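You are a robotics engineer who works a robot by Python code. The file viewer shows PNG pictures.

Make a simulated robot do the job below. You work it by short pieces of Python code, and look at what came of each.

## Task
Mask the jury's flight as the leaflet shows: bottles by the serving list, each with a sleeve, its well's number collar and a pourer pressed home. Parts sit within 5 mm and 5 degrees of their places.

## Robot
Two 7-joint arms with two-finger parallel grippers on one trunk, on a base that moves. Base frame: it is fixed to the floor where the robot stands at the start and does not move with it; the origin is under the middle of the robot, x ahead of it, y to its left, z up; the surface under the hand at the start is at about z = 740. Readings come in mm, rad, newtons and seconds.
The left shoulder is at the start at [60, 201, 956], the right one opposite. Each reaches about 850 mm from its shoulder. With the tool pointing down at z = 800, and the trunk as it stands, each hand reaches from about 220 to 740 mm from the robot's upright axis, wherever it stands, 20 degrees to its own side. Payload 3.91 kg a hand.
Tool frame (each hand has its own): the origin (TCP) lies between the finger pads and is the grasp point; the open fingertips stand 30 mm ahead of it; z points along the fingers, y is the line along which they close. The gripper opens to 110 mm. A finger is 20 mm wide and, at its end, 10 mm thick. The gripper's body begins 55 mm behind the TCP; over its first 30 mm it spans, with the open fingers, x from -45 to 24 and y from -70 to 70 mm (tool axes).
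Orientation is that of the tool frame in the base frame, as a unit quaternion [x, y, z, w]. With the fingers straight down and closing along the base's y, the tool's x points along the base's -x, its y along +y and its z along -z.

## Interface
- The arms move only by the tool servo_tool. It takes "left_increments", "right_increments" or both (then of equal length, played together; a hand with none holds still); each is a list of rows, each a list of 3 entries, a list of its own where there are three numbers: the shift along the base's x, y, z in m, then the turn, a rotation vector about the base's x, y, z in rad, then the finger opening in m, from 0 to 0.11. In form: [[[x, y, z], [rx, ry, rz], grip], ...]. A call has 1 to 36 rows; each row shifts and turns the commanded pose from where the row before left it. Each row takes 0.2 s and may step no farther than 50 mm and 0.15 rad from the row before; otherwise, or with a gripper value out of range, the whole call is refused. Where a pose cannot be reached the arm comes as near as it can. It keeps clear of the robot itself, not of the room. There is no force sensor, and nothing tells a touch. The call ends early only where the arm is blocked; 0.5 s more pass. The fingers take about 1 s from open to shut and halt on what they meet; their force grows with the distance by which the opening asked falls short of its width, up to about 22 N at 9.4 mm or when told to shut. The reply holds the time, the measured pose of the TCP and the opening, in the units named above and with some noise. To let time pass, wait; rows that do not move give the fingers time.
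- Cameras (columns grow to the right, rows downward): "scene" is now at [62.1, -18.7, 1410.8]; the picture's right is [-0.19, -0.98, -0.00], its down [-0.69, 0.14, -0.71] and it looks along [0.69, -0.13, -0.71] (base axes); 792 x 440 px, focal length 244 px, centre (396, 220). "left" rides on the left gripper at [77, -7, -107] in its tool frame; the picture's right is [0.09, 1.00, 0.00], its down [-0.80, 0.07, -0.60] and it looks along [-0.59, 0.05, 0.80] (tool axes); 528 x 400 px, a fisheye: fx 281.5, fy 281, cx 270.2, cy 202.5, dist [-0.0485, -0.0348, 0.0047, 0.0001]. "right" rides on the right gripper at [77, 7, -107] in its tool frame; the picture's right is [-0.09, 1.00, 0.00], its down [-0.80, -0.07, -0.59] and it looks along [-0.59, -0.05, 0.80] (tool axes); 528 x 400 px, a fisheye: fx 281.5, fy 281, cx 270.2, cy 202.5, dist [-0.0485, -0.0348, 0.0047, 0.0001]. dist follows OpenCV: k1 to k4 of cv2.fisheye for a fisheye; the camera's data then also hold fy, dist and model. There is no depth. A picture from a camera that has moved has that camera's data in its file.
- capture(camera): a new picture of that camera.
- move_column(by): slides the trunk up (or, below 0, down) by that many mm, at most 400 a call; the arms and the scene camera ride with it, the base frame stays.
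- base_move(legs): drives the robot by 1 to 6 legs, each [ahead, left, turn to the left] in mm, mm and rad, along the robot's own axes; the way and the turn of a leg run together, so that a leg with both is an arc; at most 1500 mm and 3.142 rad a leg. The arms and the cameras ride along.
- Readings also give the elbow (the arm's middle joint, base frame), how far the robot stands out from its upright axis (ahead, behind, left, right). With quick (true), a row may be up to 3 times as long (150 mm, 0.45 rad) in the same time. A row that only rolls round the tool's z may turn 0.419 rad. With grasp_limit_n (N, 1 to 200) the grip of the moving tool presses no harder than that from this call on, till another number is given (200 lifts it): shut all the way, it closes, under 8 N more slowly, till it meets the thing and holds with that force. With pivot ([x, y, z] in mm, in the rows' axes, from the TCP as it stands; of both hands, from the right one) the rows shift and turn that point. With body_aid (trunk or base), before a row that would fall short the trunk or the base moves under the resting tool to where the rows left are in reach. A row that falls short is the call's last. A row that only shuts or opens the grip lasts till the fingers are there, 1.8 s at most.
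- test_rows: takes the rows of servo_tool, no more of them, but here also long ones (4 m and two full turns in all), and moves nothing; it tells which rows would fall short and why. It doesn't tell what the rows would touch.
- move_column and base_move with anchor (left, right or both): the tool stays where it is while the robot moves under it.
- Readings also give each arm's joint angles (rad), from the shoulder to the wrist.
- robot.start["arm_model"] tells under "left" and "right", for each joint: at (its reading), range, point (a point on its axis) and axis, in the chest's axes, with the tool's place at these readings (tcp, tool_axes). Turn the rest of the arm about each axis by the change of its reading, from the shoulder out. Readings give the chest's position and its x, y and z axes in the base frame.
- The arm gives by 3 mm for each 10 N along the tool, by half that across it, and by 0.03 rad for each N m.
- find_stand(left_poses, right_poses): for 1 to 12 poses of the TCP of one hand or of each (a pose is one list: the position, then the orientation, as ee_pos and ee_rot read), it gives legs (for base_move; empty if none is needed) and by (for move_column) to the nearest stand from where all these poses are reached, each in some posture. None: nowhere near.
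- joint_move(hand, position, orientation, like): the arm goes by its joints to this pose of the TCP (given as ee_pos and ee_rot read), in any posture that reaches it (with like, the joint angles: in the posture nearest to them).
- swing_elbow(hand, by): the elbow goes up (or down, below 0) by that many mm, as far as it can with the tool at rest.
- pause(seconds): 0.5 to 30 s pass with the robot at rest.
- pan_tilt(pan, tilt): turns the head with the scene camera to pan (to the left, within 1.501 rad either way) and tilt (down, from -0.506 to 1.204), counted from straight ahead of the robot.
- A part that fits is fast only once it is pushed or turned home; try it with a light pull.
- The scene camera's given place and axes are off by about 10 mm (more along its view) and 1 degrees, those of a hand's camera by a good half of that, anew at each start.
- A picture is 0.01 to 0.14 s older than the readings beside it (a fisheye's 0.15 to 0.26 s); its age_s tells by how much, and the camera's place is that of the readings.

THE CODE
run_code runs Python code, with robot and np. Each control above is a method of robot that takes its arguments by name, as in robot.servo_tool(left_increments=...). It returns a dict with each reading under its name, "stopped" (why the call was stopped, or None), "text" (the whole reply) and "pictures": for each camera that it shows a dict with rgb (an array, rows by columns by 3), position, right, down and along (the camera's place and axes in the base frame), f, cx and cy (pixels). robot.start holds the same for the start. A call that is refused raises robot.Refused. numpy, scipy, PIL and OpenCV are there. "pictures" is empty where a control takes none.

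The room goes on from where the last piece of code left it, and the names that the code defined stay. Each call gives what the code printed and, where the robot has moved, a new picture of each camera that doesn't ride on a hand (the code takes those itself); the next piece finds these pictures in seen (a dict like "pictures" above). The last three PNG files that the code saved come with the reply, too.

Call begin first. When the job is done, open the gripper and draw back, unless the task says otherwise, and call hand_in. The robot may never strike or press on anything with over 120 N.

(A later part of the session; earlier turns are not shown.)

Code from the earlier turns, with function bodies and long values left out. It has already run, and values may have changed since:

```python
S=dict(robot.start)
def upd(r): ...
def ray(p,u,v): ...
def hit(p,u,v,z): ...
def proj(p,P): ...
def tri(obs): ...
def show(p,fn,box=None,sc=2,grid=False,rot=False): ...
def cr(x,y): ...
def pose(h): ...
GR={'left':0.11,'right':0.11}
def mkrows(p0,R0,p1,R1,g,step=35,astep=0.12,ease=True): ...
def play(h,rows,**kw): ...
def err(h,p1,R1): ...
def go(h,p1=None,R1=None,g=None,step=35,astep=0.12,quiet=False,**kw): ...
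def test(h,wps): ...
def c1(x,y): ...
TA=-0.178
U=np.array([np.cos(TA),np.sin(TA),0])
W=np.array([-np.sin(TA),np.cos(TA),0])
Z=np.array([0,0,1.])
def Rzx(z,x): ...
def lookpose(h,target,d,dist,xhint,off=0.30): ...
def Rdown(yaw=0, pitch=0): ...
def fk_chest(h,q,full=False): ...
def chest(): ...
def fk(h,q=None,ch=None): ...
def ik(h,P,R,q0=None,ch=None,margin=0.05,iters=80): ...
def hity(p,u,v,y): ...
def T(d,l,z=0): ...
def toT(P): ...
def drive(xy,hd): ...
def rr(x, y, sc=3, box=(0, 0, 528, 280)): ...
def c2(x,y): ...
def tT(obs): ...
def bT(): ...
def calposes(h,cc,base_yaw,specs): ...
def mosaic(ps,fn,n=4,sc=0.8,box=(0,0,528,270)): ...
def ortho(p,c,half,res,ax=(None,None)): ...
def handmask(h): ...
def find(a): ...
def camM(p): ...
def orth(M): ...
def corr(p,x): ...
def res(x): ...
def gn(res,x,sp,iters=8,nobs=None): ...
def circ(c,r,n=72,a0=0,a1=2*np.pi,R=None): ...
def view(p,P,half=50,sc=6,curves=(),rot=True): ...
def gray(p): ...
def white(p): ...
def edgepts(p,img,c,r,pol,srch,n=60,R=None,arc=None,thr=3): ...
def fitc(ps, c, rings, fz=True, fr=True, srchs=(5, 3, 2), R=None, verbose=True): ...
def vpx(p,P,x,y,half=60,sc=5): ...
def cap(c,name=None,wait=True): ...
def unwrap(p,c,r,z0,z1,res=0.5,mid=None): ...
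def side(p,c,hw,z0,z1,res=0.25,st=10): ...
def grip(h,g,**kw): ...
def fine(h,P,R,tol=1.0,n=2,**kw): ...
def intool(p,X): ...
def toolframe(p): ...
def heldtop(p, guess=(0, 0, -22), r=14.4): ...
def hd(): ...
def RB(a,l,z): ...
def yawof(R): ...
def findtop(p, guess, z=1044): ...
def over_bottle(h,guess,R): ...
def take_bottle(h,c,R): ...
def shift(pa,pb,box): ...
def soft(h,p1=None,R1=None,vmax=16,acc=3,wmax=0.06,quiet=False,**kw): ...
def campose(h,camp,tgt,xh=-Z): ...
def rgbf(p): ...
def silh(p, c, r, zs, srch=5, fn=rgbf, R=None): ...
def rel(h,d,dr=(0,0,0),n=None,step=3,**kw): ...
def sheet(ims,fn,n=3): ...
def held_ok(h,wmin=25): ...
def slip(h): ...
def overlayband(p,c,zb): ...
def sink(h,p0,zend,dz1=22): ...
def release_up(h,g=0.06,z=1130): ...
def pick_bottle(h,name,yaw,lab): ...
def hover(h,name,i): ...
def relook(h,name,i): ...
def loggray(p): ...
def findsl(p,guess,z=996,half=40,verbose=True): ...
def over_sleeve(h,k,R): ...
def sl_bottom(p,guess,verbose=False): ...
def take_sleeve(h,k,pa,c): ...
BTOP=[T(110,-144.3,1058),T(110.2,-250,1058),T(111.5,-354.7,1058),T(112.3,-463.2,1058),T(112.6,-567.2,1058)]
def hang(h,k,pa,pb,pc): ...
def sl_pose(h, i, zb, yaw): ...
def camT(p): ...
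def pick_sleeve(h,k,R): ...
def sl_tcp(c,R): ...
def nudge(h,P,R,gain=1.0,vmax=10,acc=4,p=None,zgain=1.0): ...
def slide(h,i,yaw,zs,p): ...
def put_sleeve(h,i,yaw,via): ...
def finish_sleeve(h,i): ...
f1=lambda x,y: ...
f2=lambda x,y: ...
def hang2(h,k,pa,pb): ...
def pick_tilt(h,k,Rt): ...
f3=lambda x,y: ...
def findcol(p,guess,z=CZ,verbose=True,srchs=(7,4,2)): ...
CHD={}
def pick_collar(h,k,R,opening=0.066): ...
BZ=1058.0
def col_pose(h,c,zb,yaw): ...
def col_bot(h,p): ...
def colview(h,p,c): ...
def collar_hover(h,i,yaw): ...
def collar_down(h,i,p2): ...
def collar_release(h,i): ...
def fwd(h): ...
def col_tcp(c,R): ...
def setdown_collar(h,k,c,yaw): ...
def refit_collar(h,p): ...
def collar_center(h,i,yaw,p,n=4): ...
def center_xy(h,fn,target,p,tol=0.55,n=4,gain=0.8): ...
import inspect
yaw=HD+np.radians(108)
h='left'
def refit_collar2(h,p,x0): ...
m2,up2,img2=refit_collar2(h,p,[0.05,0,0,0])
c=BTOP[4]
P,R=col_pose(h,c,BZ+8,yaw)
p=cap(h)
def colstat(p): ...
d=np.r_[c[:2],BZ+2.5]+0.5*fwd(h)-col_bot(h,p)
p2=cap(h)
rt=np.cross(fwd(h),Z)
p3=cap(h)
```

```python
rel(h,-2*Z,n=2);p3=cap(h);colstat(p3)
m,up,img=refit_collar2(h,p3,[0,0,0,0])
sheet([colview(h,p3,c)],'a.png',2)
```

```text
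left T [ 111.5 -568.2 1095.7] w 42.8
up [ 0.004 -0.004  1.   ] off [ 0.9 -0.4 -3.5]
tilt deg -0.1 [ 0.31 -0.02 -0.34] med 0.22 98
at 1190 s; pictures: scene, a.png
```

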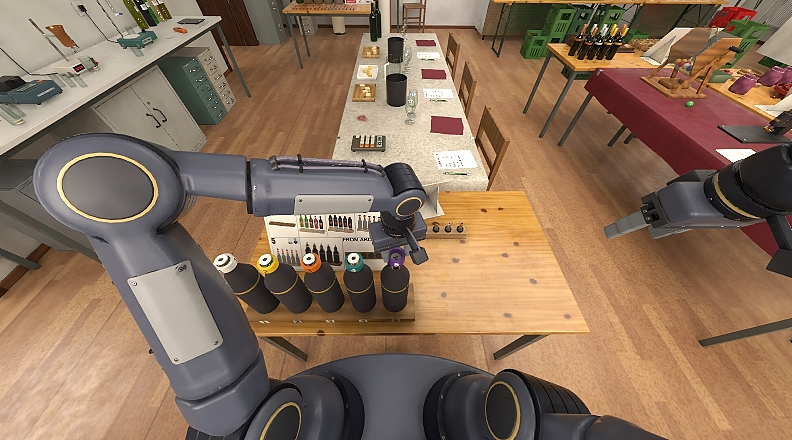

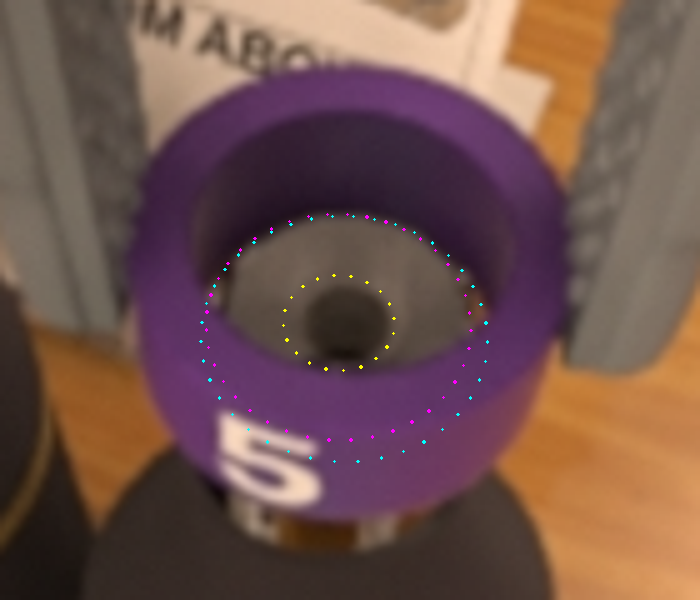

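```python
rel(h,-5*Z,step=2);p3=cap(h);colstat(p3)
z=col_bot(h,p3)[2]
if z<BZ-6.5:
    rel(h,(1029.5-z)*Z,step=3);p4=cap(h);colstat(p4);z=col_bot(h,p4)[2]
    sheet([colview(h,p3,c),colview(h,p4,c)],'a.png',2)
    if z<1032: collar_release('left',4)
```

```text
left T [ 112.2 -569.3 1091. ] w 42.8
up [ 0.003 -0.003  1.   ] off [ 1.  -0.8 -7.8]
left T [ 112.3 -568.  1070. ] w 42.8
up [ 0.003 -0.004  1.   ] off [  0.6   0.3 -29.3]
T [ 111.4 -567.8 1048.3] r [15.75 22.5 ] n 51 med 0.27 inl 0.69
T [ 111.5 -567.2 1058. ] r [14.3   5.15] n 97 med 0.19 inl 0.73
at 1197 s; pictures: scene, a.png, b.png
```

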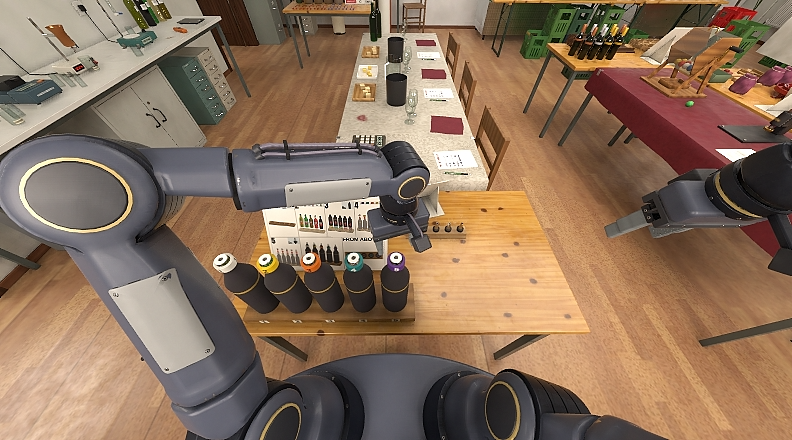

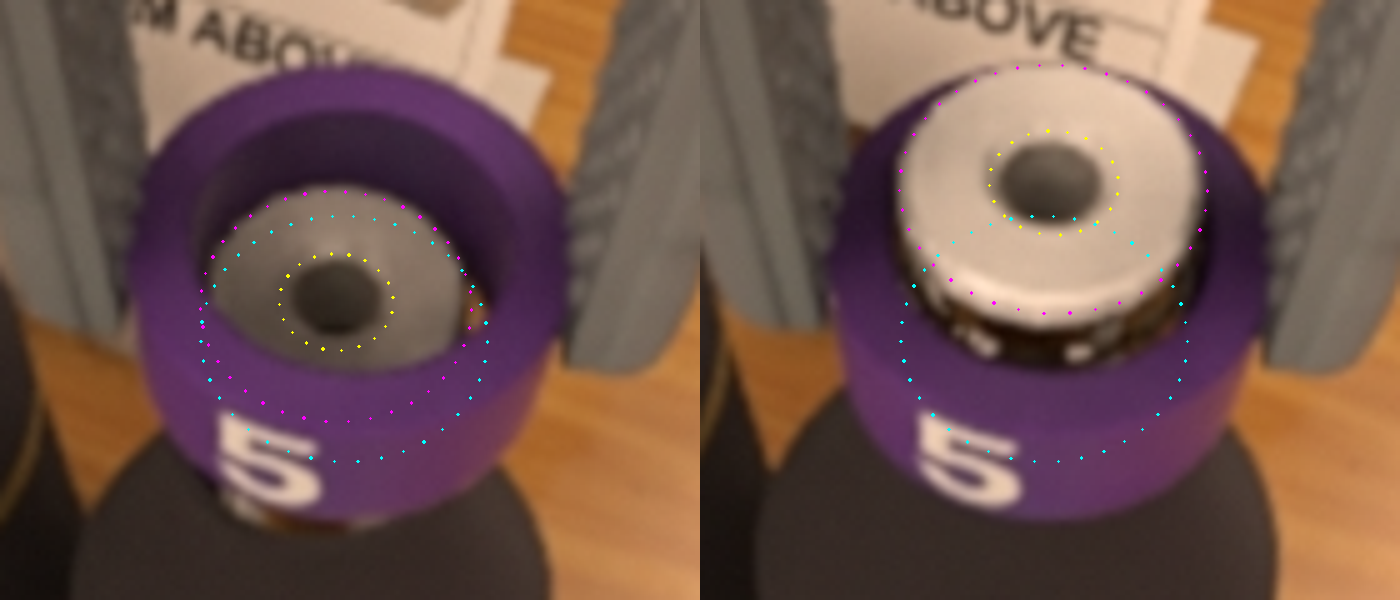

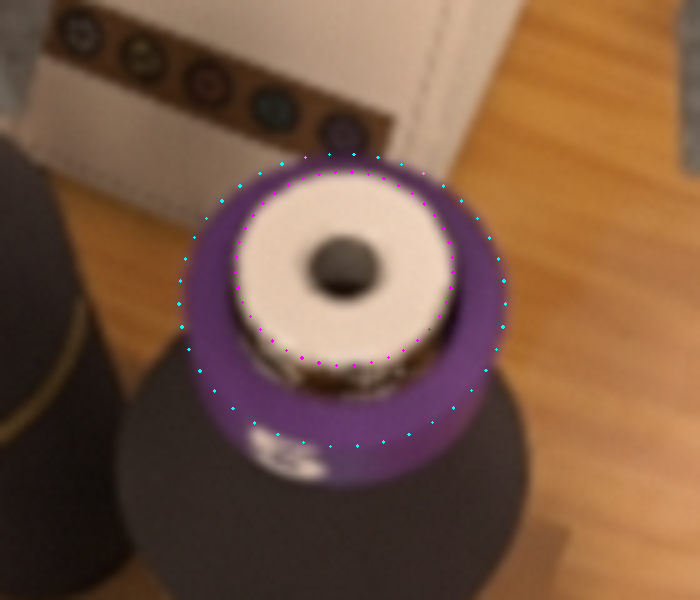

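```python
P,R=pose('left');go('left',P+[0,0,120],R,step=30,quiet=True)
go('left',RB(280,400,1280),Rdown(hd(),0.3),step=40,quiet=True)
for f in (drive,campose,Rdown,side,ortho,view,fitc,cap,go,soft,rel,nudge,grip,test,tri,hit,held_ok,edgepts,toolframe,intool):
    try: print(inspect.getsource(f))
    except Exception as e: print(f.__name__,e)
```

```text
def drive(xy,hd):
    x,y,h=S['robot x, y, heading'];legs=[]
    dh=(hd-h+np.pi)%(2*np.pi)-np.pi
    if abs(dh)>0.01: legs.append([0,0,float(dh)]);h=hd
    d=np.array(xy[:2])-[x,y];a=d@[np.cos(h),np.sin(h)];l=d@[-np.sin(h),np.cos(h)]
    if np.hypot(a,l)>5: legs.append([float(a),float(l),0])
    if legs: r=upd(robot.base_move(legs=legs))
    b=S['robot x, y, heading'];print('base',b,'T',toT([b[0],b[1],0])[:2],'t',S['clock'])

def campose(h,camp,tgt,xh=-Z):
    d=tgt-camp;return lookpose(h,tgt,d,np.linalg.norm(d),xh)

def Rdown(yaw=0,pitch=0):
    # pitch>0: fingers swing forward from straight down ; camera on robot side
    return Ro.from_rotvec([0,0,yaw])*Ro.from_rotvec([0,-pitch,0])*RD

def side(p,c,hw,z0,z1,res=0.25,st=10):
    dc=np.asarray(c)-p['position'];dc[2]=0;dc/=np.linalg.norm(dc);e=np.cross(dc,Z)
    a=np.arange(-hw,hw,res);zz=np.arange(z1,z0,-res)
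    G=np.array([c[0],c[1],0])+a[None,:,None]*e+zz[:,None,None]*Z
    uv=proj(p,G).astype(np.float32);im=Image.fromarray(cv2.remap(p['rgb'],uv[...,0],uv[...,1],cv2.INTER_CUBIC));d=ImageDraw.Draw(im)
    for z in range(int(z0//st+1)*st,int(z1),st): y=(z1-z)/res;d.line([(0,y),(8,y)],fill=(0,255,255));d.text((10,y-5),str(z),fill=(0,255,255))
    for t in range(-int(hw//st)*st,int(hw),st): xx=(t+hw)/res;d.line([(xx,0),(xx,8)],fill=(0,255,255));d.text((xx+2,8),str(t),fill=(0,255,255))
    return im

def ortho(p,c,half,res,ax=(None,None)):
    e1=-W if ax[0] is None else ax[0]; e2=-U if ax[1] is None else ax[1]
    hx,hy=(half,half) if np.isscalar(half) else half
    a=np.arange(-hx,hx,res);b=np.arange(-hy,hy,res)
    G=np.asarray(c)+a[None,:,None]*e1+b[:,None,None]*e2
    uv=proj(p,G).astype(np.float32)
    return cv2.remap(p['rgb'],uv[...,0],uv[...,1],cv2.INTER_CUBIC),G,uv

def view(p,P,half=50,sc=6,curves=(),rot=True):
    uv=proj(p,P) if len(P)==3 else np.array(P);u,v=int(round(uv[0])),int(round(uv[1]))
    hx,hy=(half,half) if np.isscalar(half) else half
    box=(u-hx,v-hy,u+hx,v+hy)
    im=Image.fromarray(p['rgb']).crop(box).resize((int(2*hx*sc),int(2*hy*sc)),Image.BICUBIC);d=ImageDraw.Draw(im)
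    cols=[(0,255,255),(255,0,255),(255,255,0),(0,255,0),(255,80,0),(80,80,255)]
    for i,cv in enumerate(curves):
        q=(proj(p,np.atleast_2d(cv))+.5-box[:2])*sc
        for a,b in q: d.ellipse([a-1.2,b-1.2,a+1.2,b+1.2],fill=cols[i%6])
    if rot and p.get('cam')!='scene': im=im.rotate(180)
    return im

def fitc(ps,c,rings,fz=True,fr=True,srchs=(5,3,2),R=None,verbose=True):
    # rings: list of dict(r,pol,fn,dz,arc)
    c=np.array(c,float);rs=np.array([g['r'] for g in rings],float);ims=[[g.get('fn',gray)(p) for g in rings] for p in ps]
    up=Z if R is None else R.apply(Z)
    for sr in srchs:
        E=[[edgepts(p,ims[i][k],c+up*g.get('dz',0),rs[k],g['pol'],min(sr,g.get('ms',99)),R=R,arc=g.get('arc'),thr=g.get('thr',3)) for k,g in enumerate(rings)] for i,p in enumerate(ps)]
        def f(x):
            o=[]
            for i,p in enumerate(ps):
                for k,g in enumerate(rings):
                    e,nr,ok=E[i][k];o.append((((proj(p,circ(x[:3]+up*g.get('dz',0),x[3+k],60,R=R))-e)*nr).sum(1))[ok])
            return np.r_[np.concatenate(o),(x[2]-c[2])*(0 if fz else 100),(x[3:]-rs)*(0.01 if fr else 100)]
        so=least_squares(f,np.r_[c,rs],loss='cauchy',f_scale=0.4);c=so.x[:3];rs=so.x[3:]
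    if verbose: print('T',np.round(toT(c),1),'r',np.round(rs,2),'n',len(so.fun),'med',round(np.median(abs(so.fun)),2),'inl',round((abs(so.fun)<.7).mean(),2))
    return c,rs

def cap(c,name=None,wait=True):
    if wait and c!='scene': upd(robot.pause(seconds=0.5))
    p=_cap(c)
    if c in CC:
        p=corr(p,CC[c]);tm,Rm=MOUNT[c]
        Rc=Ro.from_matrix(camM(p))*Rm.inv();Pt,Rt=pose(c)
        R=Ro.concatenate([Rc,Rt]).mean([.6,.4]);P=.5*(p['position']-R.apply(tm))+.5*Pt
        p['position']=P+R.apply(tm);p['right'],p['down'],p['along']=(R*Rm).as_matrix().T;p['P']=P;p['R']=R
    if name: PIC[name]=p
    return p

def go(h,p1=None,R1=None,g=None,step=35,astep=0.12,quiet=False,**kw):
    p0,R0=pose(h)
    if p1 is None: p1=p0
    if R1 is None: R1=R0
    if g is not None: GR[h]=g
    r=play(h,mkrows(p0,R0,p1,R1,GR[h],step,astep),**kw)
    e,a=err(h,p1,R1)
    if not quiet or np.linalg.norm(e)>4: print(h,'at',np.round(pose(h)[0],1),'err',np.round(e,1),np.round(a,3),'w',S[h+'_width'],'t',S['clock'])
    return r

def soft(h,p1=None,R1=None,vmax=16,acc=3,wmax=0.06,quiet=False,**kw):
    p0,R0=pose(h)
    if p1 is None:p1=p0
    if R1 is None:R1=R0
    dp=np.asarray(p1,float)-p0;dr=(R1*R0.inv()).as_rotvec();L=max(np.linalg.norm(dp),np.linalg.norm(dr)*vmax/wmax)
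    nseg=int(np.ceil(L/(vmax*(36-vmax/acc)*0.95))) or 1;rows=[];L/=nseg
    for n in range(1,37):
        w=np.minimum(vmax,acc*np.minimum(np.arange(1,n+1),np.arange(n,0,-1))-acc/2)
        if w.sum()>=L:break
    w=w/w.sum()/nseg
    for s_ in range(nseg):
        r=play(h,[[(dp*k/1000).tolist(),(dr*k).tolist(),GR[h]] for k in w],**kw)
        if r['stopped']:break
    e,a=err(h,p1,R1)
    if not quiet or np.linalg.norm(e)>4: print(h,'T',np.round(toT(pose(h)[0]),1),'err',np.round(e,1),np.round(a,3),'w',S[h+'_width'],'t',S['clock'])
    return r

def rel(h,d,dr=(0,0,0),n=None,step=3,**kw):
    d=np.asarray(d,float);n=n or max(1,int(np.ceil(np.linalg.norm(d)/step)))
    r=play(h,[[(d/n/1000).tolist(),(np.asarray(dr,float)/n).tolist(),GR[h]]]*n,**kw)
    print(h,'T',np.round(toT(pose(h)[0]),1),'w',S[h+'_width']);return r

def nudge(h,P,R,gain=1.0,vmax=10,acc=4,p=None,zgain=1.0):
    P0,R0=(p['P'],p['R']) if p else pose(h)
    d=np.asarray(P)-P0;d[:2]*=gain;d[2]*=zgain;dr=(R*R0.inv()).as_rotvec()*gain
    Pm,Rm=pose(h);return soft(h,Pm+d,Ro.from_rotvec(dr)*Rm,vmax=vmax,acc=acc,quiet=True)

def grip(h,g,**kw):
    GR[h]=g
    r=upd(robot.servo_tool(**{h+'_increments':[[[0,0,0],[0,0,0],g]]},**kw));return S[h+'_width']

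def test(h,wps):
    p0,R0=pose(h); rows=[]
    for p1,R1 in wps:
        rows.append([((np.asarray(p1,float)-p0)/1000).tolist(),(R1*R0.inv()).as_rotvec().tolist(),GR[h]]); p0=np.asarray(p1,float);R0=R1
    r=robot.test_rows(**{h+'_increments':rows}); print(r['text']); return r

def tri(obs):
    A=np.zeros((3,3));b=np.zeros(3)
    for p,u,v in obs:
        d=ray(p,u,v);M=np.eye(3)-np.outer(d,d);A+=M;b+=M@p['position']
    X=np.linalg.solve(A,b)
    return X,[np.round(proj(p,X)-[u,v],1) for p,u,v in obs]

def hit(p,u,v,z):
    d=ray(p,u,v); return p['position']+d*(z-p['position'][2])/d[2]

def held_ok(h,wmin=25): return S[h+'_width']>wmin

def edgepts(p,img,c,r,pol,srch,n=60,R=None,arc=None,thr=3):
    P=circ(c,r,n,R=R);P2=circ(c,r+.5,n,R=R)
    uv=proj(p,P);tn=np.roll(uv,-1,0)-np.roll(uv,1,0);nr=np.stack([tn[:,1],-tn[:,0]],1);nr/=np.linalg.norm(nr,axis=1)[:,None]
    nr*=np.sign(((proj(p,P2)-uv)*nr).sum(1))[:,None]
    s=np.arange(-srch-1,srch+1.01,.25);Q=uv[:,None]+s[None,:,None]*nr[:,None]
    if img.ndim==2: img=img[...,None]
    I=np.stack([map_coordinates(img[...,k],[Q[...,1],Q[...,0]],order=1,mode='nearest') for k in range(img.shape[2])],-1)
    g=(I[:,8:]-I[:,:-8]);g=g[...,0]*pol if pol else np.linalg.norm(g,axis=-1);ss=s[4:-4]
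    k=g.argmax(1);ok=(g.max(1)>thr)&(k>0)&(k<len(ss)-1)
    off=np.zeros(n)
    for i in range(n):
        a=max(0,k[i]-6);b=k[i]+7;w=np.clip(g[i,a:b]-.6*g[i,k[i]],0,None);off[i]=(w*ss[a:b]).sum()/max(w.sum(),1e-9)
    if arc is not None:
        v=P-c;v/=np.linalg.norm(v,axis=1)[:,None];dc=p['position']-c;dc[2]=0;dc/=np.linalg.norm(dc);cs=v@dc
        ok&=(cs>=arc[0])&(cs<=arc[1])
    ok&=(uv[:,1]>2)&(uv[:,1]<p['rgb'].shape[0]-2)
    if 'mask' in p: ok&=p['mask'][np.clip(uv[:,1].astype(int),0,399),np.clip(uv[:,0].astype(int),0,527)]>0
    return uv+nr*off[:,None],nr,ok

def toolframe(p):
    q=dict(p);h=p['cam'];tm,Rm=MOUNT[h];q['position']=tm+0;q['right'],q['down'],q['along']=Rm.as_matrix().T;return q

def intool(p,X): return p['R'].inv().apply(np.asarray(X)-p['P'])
at 1201 s; pictures: scene
```

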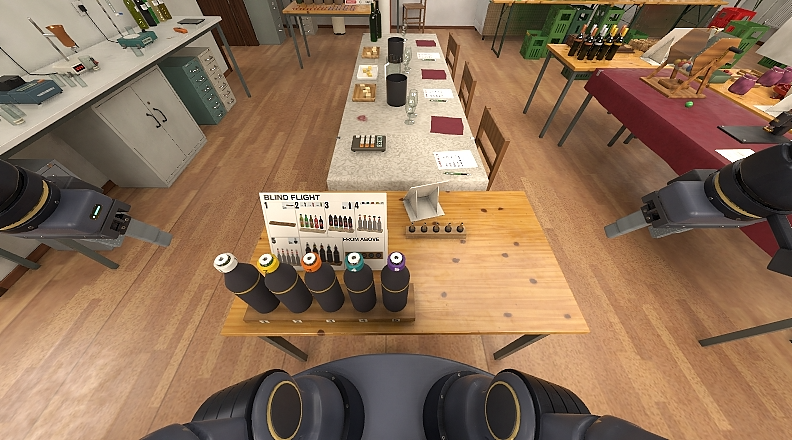

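```python
drive(T(-200,-490,0),TA)
h='right'
PC=T(390,-720,790)
P1,R1=T(300,-760,1150),Rdown(TA,0.1)
P2,R2=T(370,-740,900),Rdown(TA,0.0)
r=test(h,[(P1,R1),(P2,R2)])
print(toT(pose(h)[0]),S['right_elbow'],S['chest position'])
```

```text
base [172.0, -128.7, -0.187] T [-199.258 -490.735] t 1202.9
every row is in reach
[  98.034 -890.004 1277.1  ] [70.6, -401.2, 1444.3] [171.8, -128.9, 1134.7]
at 1203 s; pictures: scene
```

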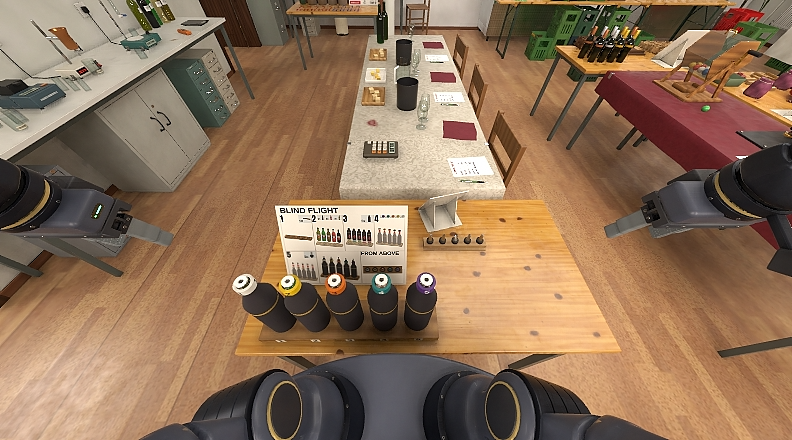

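```python
go(h,T(300,-790,1150),Rdown(TA,0.1),step=40,quiet=True)
go(h,T(370,-770,920),Rdown(TA,0.0),step=30,quiet=True);pa=cap(h)
print(toT(np.array(S['right_elbow'])))
go(h,T(340,-700,900),Rdown(TA,0.0),step=25,quiet=True);pb=cap(h)
print(toT(np.array(S['right_elbow'])))
show(pa,'a.png',(0,0,528,280),3,rot=True);show(pb,'b.png',(0,0,528,280),3,rot=True)
```

```text
right at [ 608.2 -514.9 1151.2] err [ 2.2  3.3 -1.2] [-0.001  0.     0.   ] w 65.5 t 1205.4
[ 120.356 -800.03  1316.4  ]
[ 130.171 -769.307 1325.7  ]
at 1210 s; pictures: scene, a.png, b.png
```

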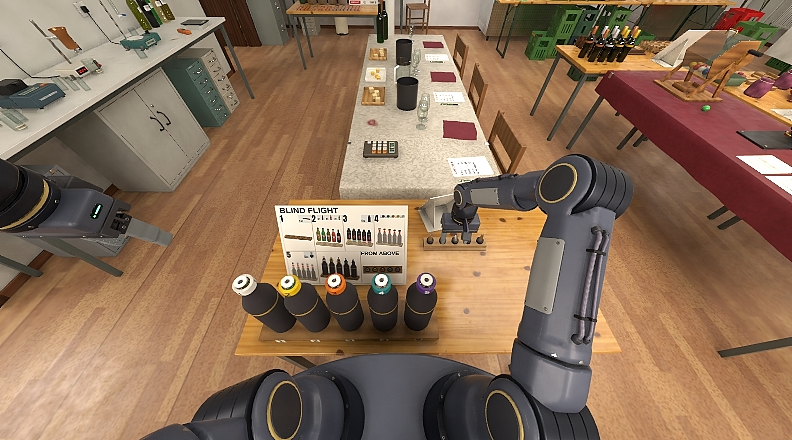

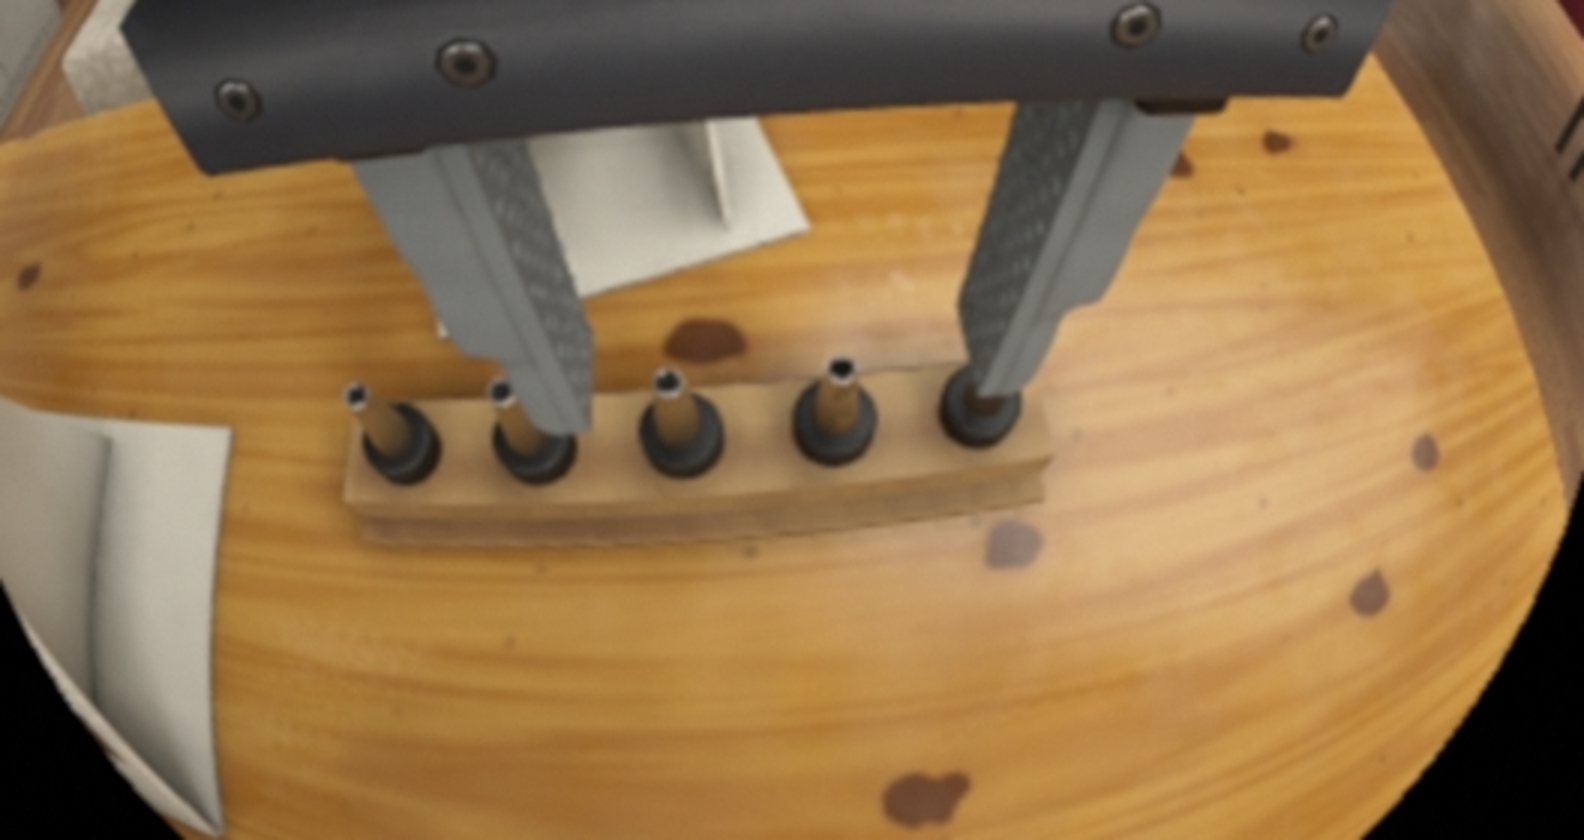

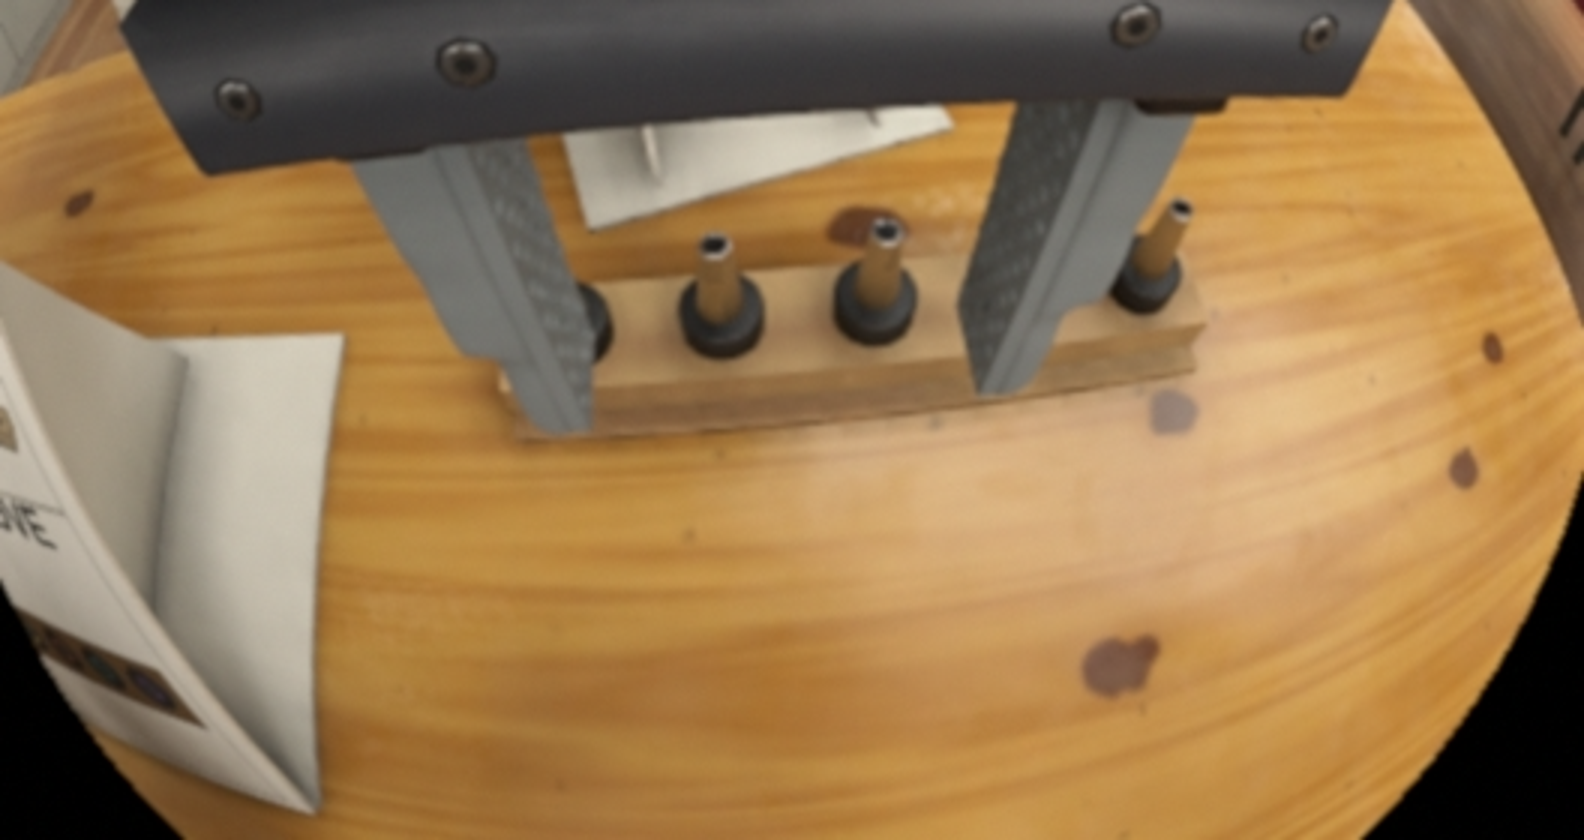

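```python
for a,b in (((501,391),(714,245)),((668,383),(886,232))):
    X,e=tri([(pa,*rr(*a)),(pb,*rr(*b))]);print(toT(X),e)
GR[h]=0.11
P1,R1=T(300,-800,900),Rdown(TA,0.5);P2,R2=T(325,-790,825),Rdown(TA,0.85)
r=test(h,[(P1,R1),(P2,R2)])
if 'every row' in r['text']:
    go(h,T(320,-790,900),Rdown(TA,0.0),quiet=True)
    go(h,P1,R1,step=25,quiet=True);go(h,P2,R2,step=20,quiet=True);pc=cap(h)
    print(toT(pc['position']),toT(np.array(S['right_elbow'])))
    show(pc,'a.png',(0,0,528,280),3,rot=True)
```

```text
[ 412.042 -688.066  807.232] [array([-0.2, -0.3]), array([0.2, 0.3])]
[ 412.478 -738.104  806.011] [array([-0.1, -0.1]), array([0.1, 0.1])]
every row is in reach
[ 200.508 -782.195  841.66 ] [ 164.768 -740.222 1268.   ]
at 1215 s; pictures: scene, a.png
```

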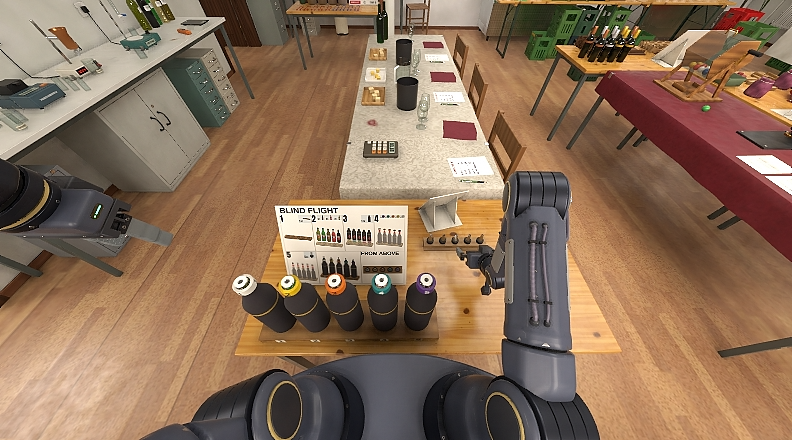

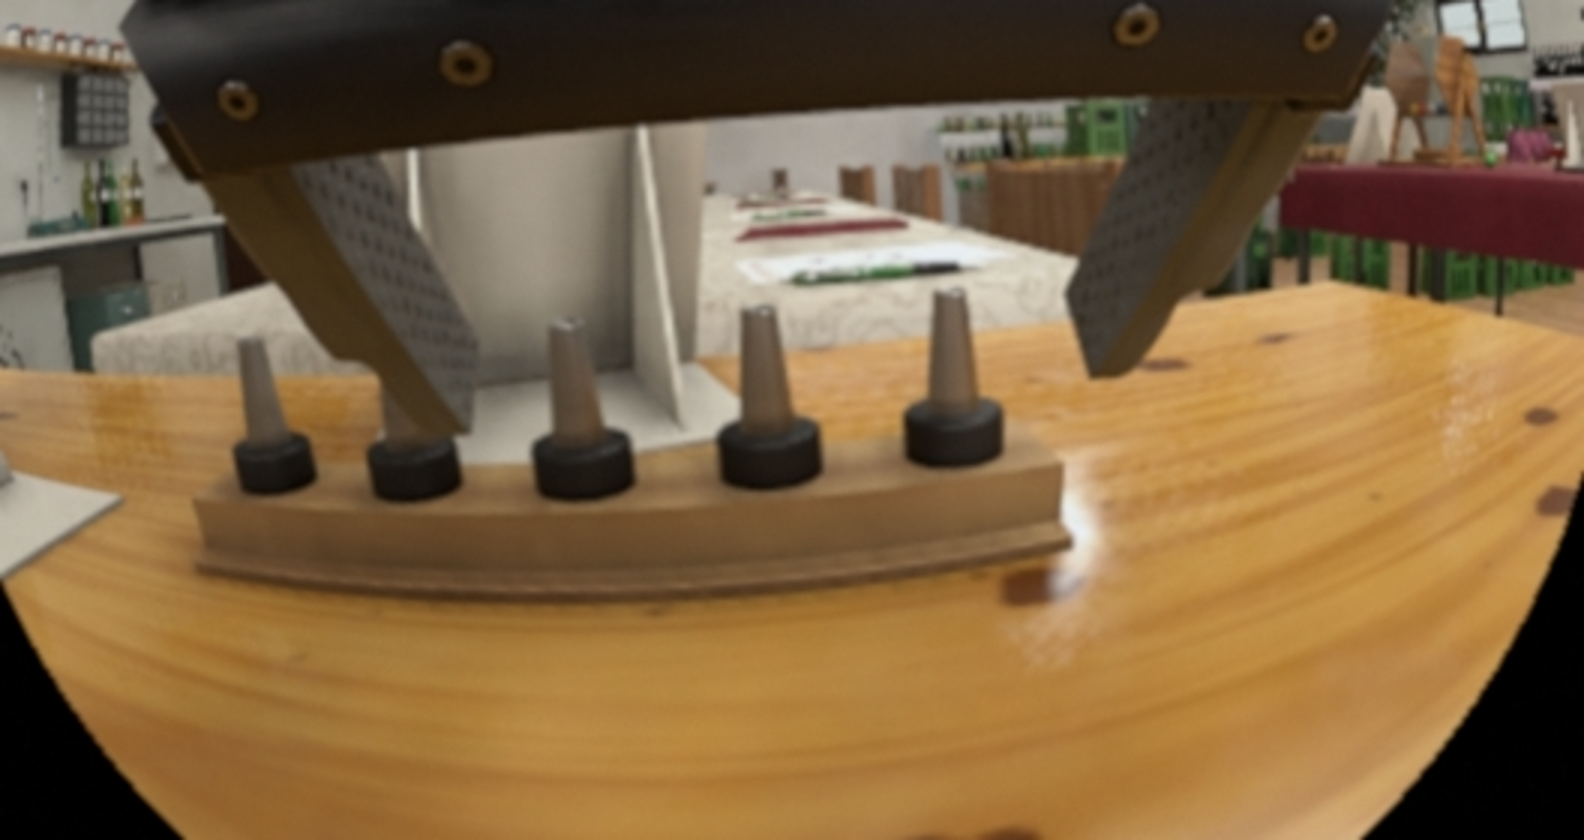

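```python
obs=[[(pa,*rr(357,396)),(pc,*rr(250,341))],
[(pa,*rr(501,391)),(pb,*rr(714,245))],
[(pa,*rr(668,383)),(pb,*rr(886,232)),(pc,*rr(566,322))],
[(pa,*rr(841,369)),(pc,*rr(758,310))],
[(pb,*rr(1181,209)),(pc,*rr(949,293))]]
PT=[]
for o in obs:
    X,e=tri(o);print(toT(X).round(1),e);PT.append(X)
sheet([side(pc,PT[k],30,735,820,0.125,5) for k in (2,3,4)],'a.png',3)
```

```text
[ 412.7 -637.6  805.6] [array([ 0., -0.]), array([-0., -0.])]
[ 412.  -688.1  807.2] [array([-0.2, -0.3]), array([0.2, 0.3])]
[ 412.3 -738.2  806.4] [array([-0.1, -0.1]), array([-0.1,  0.2]), array([ 0.2, -0.1])]
[ 412.7 -788.1  805.8] [array([ 0.1, -0. ]), array([-0.2,  0. ])]
[ 411.7 -838.1  806. ] [array([ 0.2, -0.1]), array([-0.3,  0.2])]
at 1215 s; pictures: a.png
```

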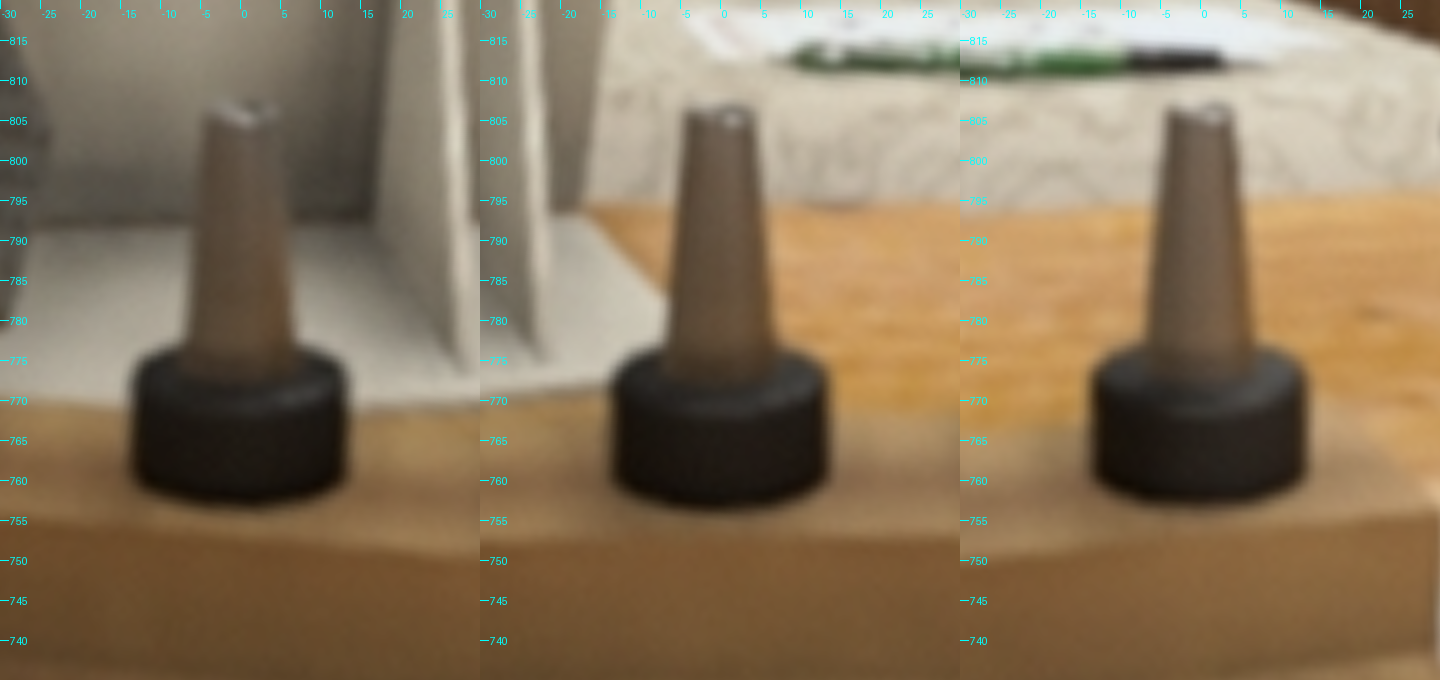

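```python
PCAP=[dict(r=13.5,pol=1,fn=gray,dz=0.5,arc=(0.15,1),thr=6),dict(r=13.5,pol=1,fn=gray,dz=10.7,arc=(-0.75,-0.1),thr=6)]
PO=[T(412.3,-638-50*k,762) for k in range(5)]
def pcurves(c,R=None):
    up=Z if R is None else R.apply(Z)
    return [circ(c+0.5*up,13.5,40,R=R),circ(c+10.7*up,13.5,40,R=R),circ(c+44*up,4.2,20,R=R),circ(c+12*up,7,20,R=R)]
GR[h]=0.046
go(h,T(310,-810,900),Rdown(TA,0.5),step=25,quiet=True)
go(h,PO[4]+[0,0,130],Rdown(TA,0),step=25,quiet=True)
go(h,PO[4]+[0,0,85],Rdown(TA,0),step=20,quiet=True);p=cap(h)
c,_=fitc([p],PO[4],PCAP,fz=False,fr=False)
c2,_=fitc([p,pc,pb],PO[4],PCAP,fz=True,fr=True)
sheet([view(p,c+[0,0,15],(70,60),5,pcurves(c)),view(pc,c2+[0,0,20],(70,60),5,pcurves(c2))],'a.png',2)
print(toT(p['P']))
```

```text
T [ 412.3 -837.6  762. ] r [13.5 13.5] n 44 med 0.12 inl 0.75
T [ 412.3 -837.9  761.1] r [13.46 14.44] n 113 med 0.23 inl 0.92
[ 412.347 -836.684  845.701]
at 1220 s; pictures: scene, a.png
```

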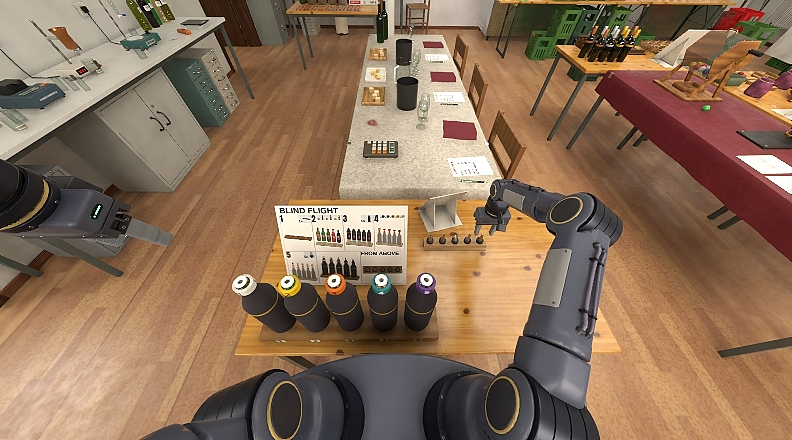

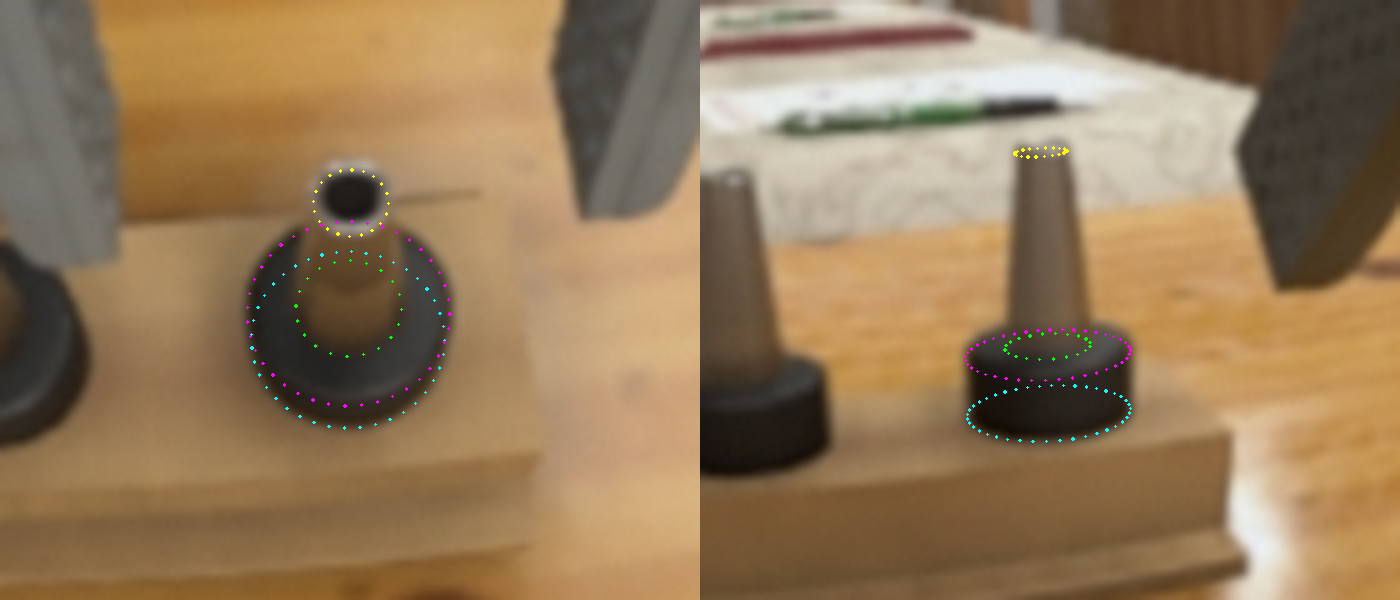

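```python
PCAP=[dict(r=13.5,pol=1,fn=gray,dz=0.5,arc=(0.15,1),thr=6),dict(r=13.5,pol=1,fn=gray,dz=12,arc=(-0.75,-0.1),thr=6)]
def pcurves(c,R=None):
    up=Z if R is None else R.apply(Z)
    return [circ(c+0.5*up,13.5,40,R=R),circ(c+12*up,13.5,40,R=R),circ(c+45*up,4.2,20,R=R),circ(c+13*up,7,20,R=R)]
c,_=fitc([p],PO[4],PCAP,fz=False,fr=False)
R=Rdown(TA,0)
nudge(h,c+[0,0,42],R,p=p,vmax=12);p1=cap(h);print(toT(p1['P'])-toT(c))
rel(h,c+[0,0,32]-p1['P']);p2=cap(h);print(toT(p2['P'])-toT(c),(p2['R']*R.inv()).as_rotvec())
c2,_=fitc([p2],c,PCAP,fz=False,fr=False,srchs=(3,2));print(intool(p2,c2))
sheet([view(p2,c2+[0,0,15],(70,60),5,pcurves(c2))],'a.png',2)
```

```text
T [ 412.3 -837.6  762. ] r [13.5 13.5] n 44 med 0.14 inl 1.0
[ 0.23  -0.369 42.028]
right T [ 413.1 -837.9  793.7] w 46.2
[ 0.375  0.577 31.938] [ 0.    -0.002 -0.001]
T [ 412.9 -838.6  762. ] r [13.5 13.5] n 44 med 0.27 inl 0.82
[-0.127 -1.556 31.937]
at 1224 s; pictures: scene, a.png
```

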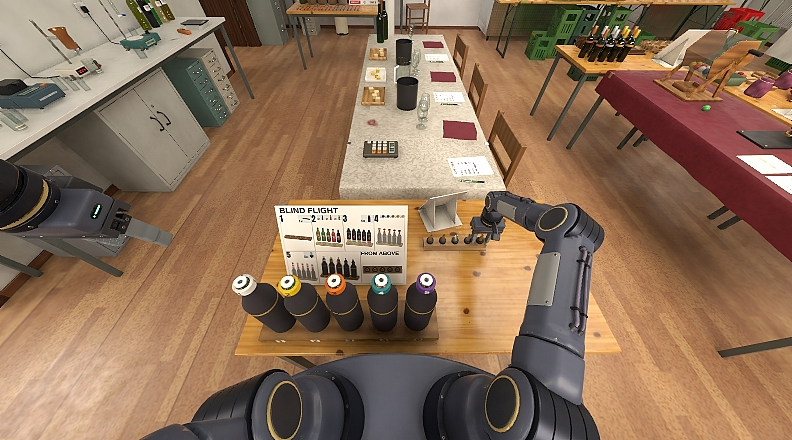

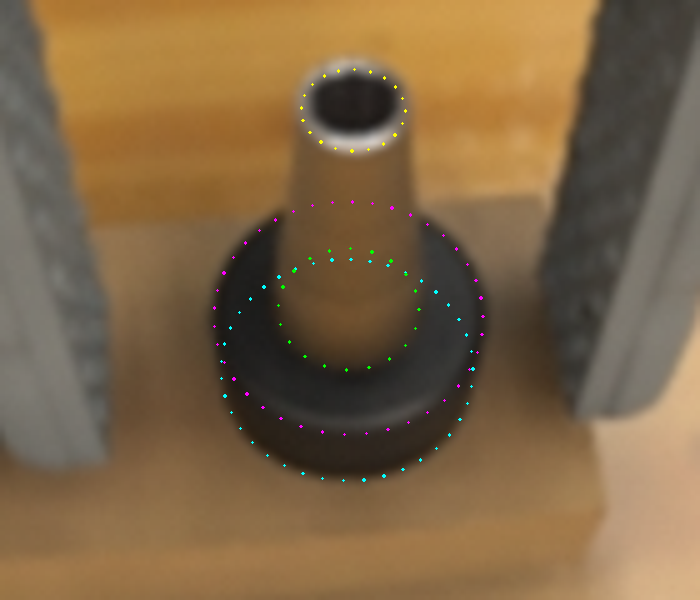

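```python
m=intool(p2,c2);rel(h,p2['R'].apply([m[0],m[1],0])-0.5*Z);p2=cap(h)
c2,_=fitc([p2],c2,PCAP,fz=False,fr=False,srchs=(3,2));print(intool(p2,c2))
w=grip(h,0.0);print('w',w);p3=cap(h)
c3,_=fitc([p3],c2,PCAP[:1]+[dict(r=4.6,pol=0,fn=rgbf,dz=45,thr=6,ms=1.5)],fz=False,fr=False,srchs=(2,1.5));print(intool(p3,c3),S[h+'_width'])
sheet([view(p2,c2+[0,0,15],(70,60),5,pcurves(c2)),view(p3,c3+[0,0,15],(70,60),5,pcurves(c3))],'a.png',2)
```

```text
right T [ 411.8 -838.6  794.1] w 46.2
T [ 412.7 -838.3  762. ] r [13.5 13.5] n 44 med 0.18 inl 0.75
[-0.3   -0.457 32.355]
w 26.6
T [ 412.2 -838.4  762. ] r [13.5  4.6] n 42 med 0.22 inl 0.88
[-0.751 -0.917 30.253] 26.6
at 1227 s; pictures: scene, a.png
```

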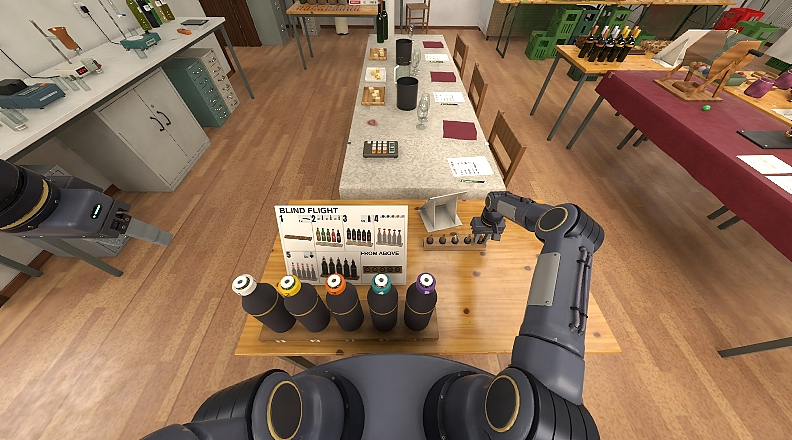

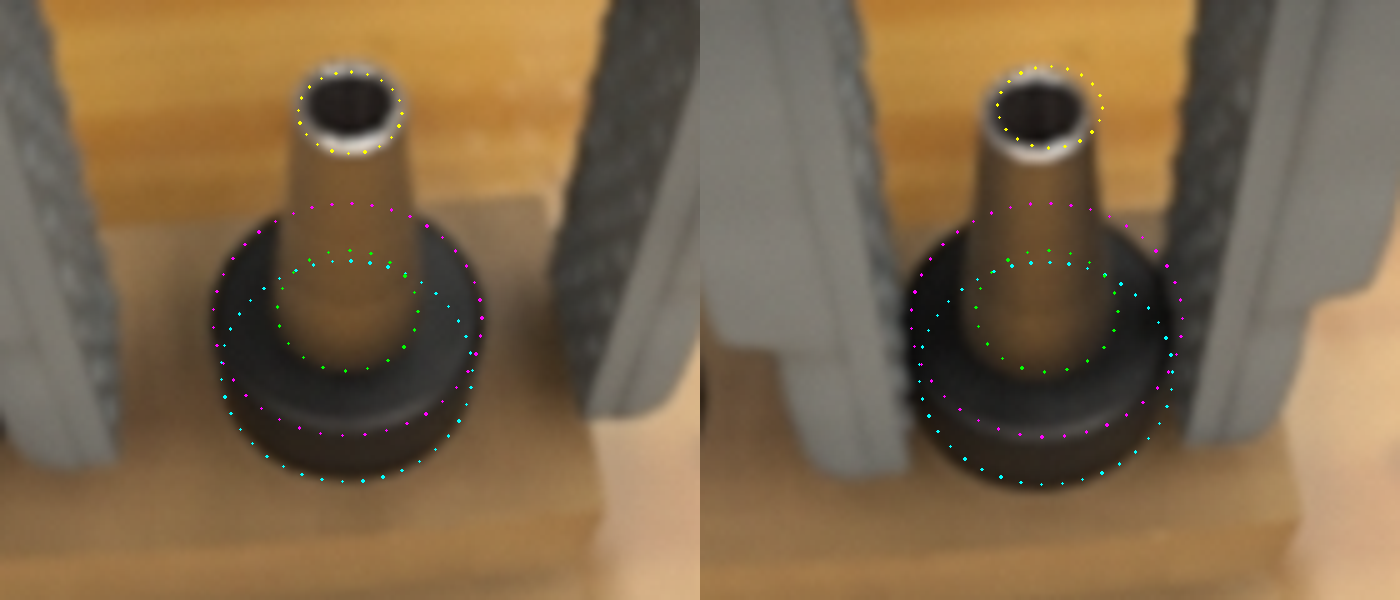

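```python
rel(h,30*Z,step=3);p4=cap(h);print(S[h+'_width'])
if held_ok(h,20):
    rel(h,40*Z,step=5);p5=cap(h)
    q=toolframe(p5)
    sheet([view(toolframe(p3),np.array([0,0,18.]),(70,60),5,[]),view(toolframe(p4),np.array([0,0,18.]),(70,60),5,[]),view(q,np.array([0,0,18.]),(70,60),5,[]),view(p5,PO[4],(70,60),5,[])],'a.png',2)
```

```text
right T [ 412.3 -838.2  822.9] w 26.6
26.6
right T [ 410.5 -837.2  864.5] w 26.6
at 1232 s; pictures: scene, a.png
```

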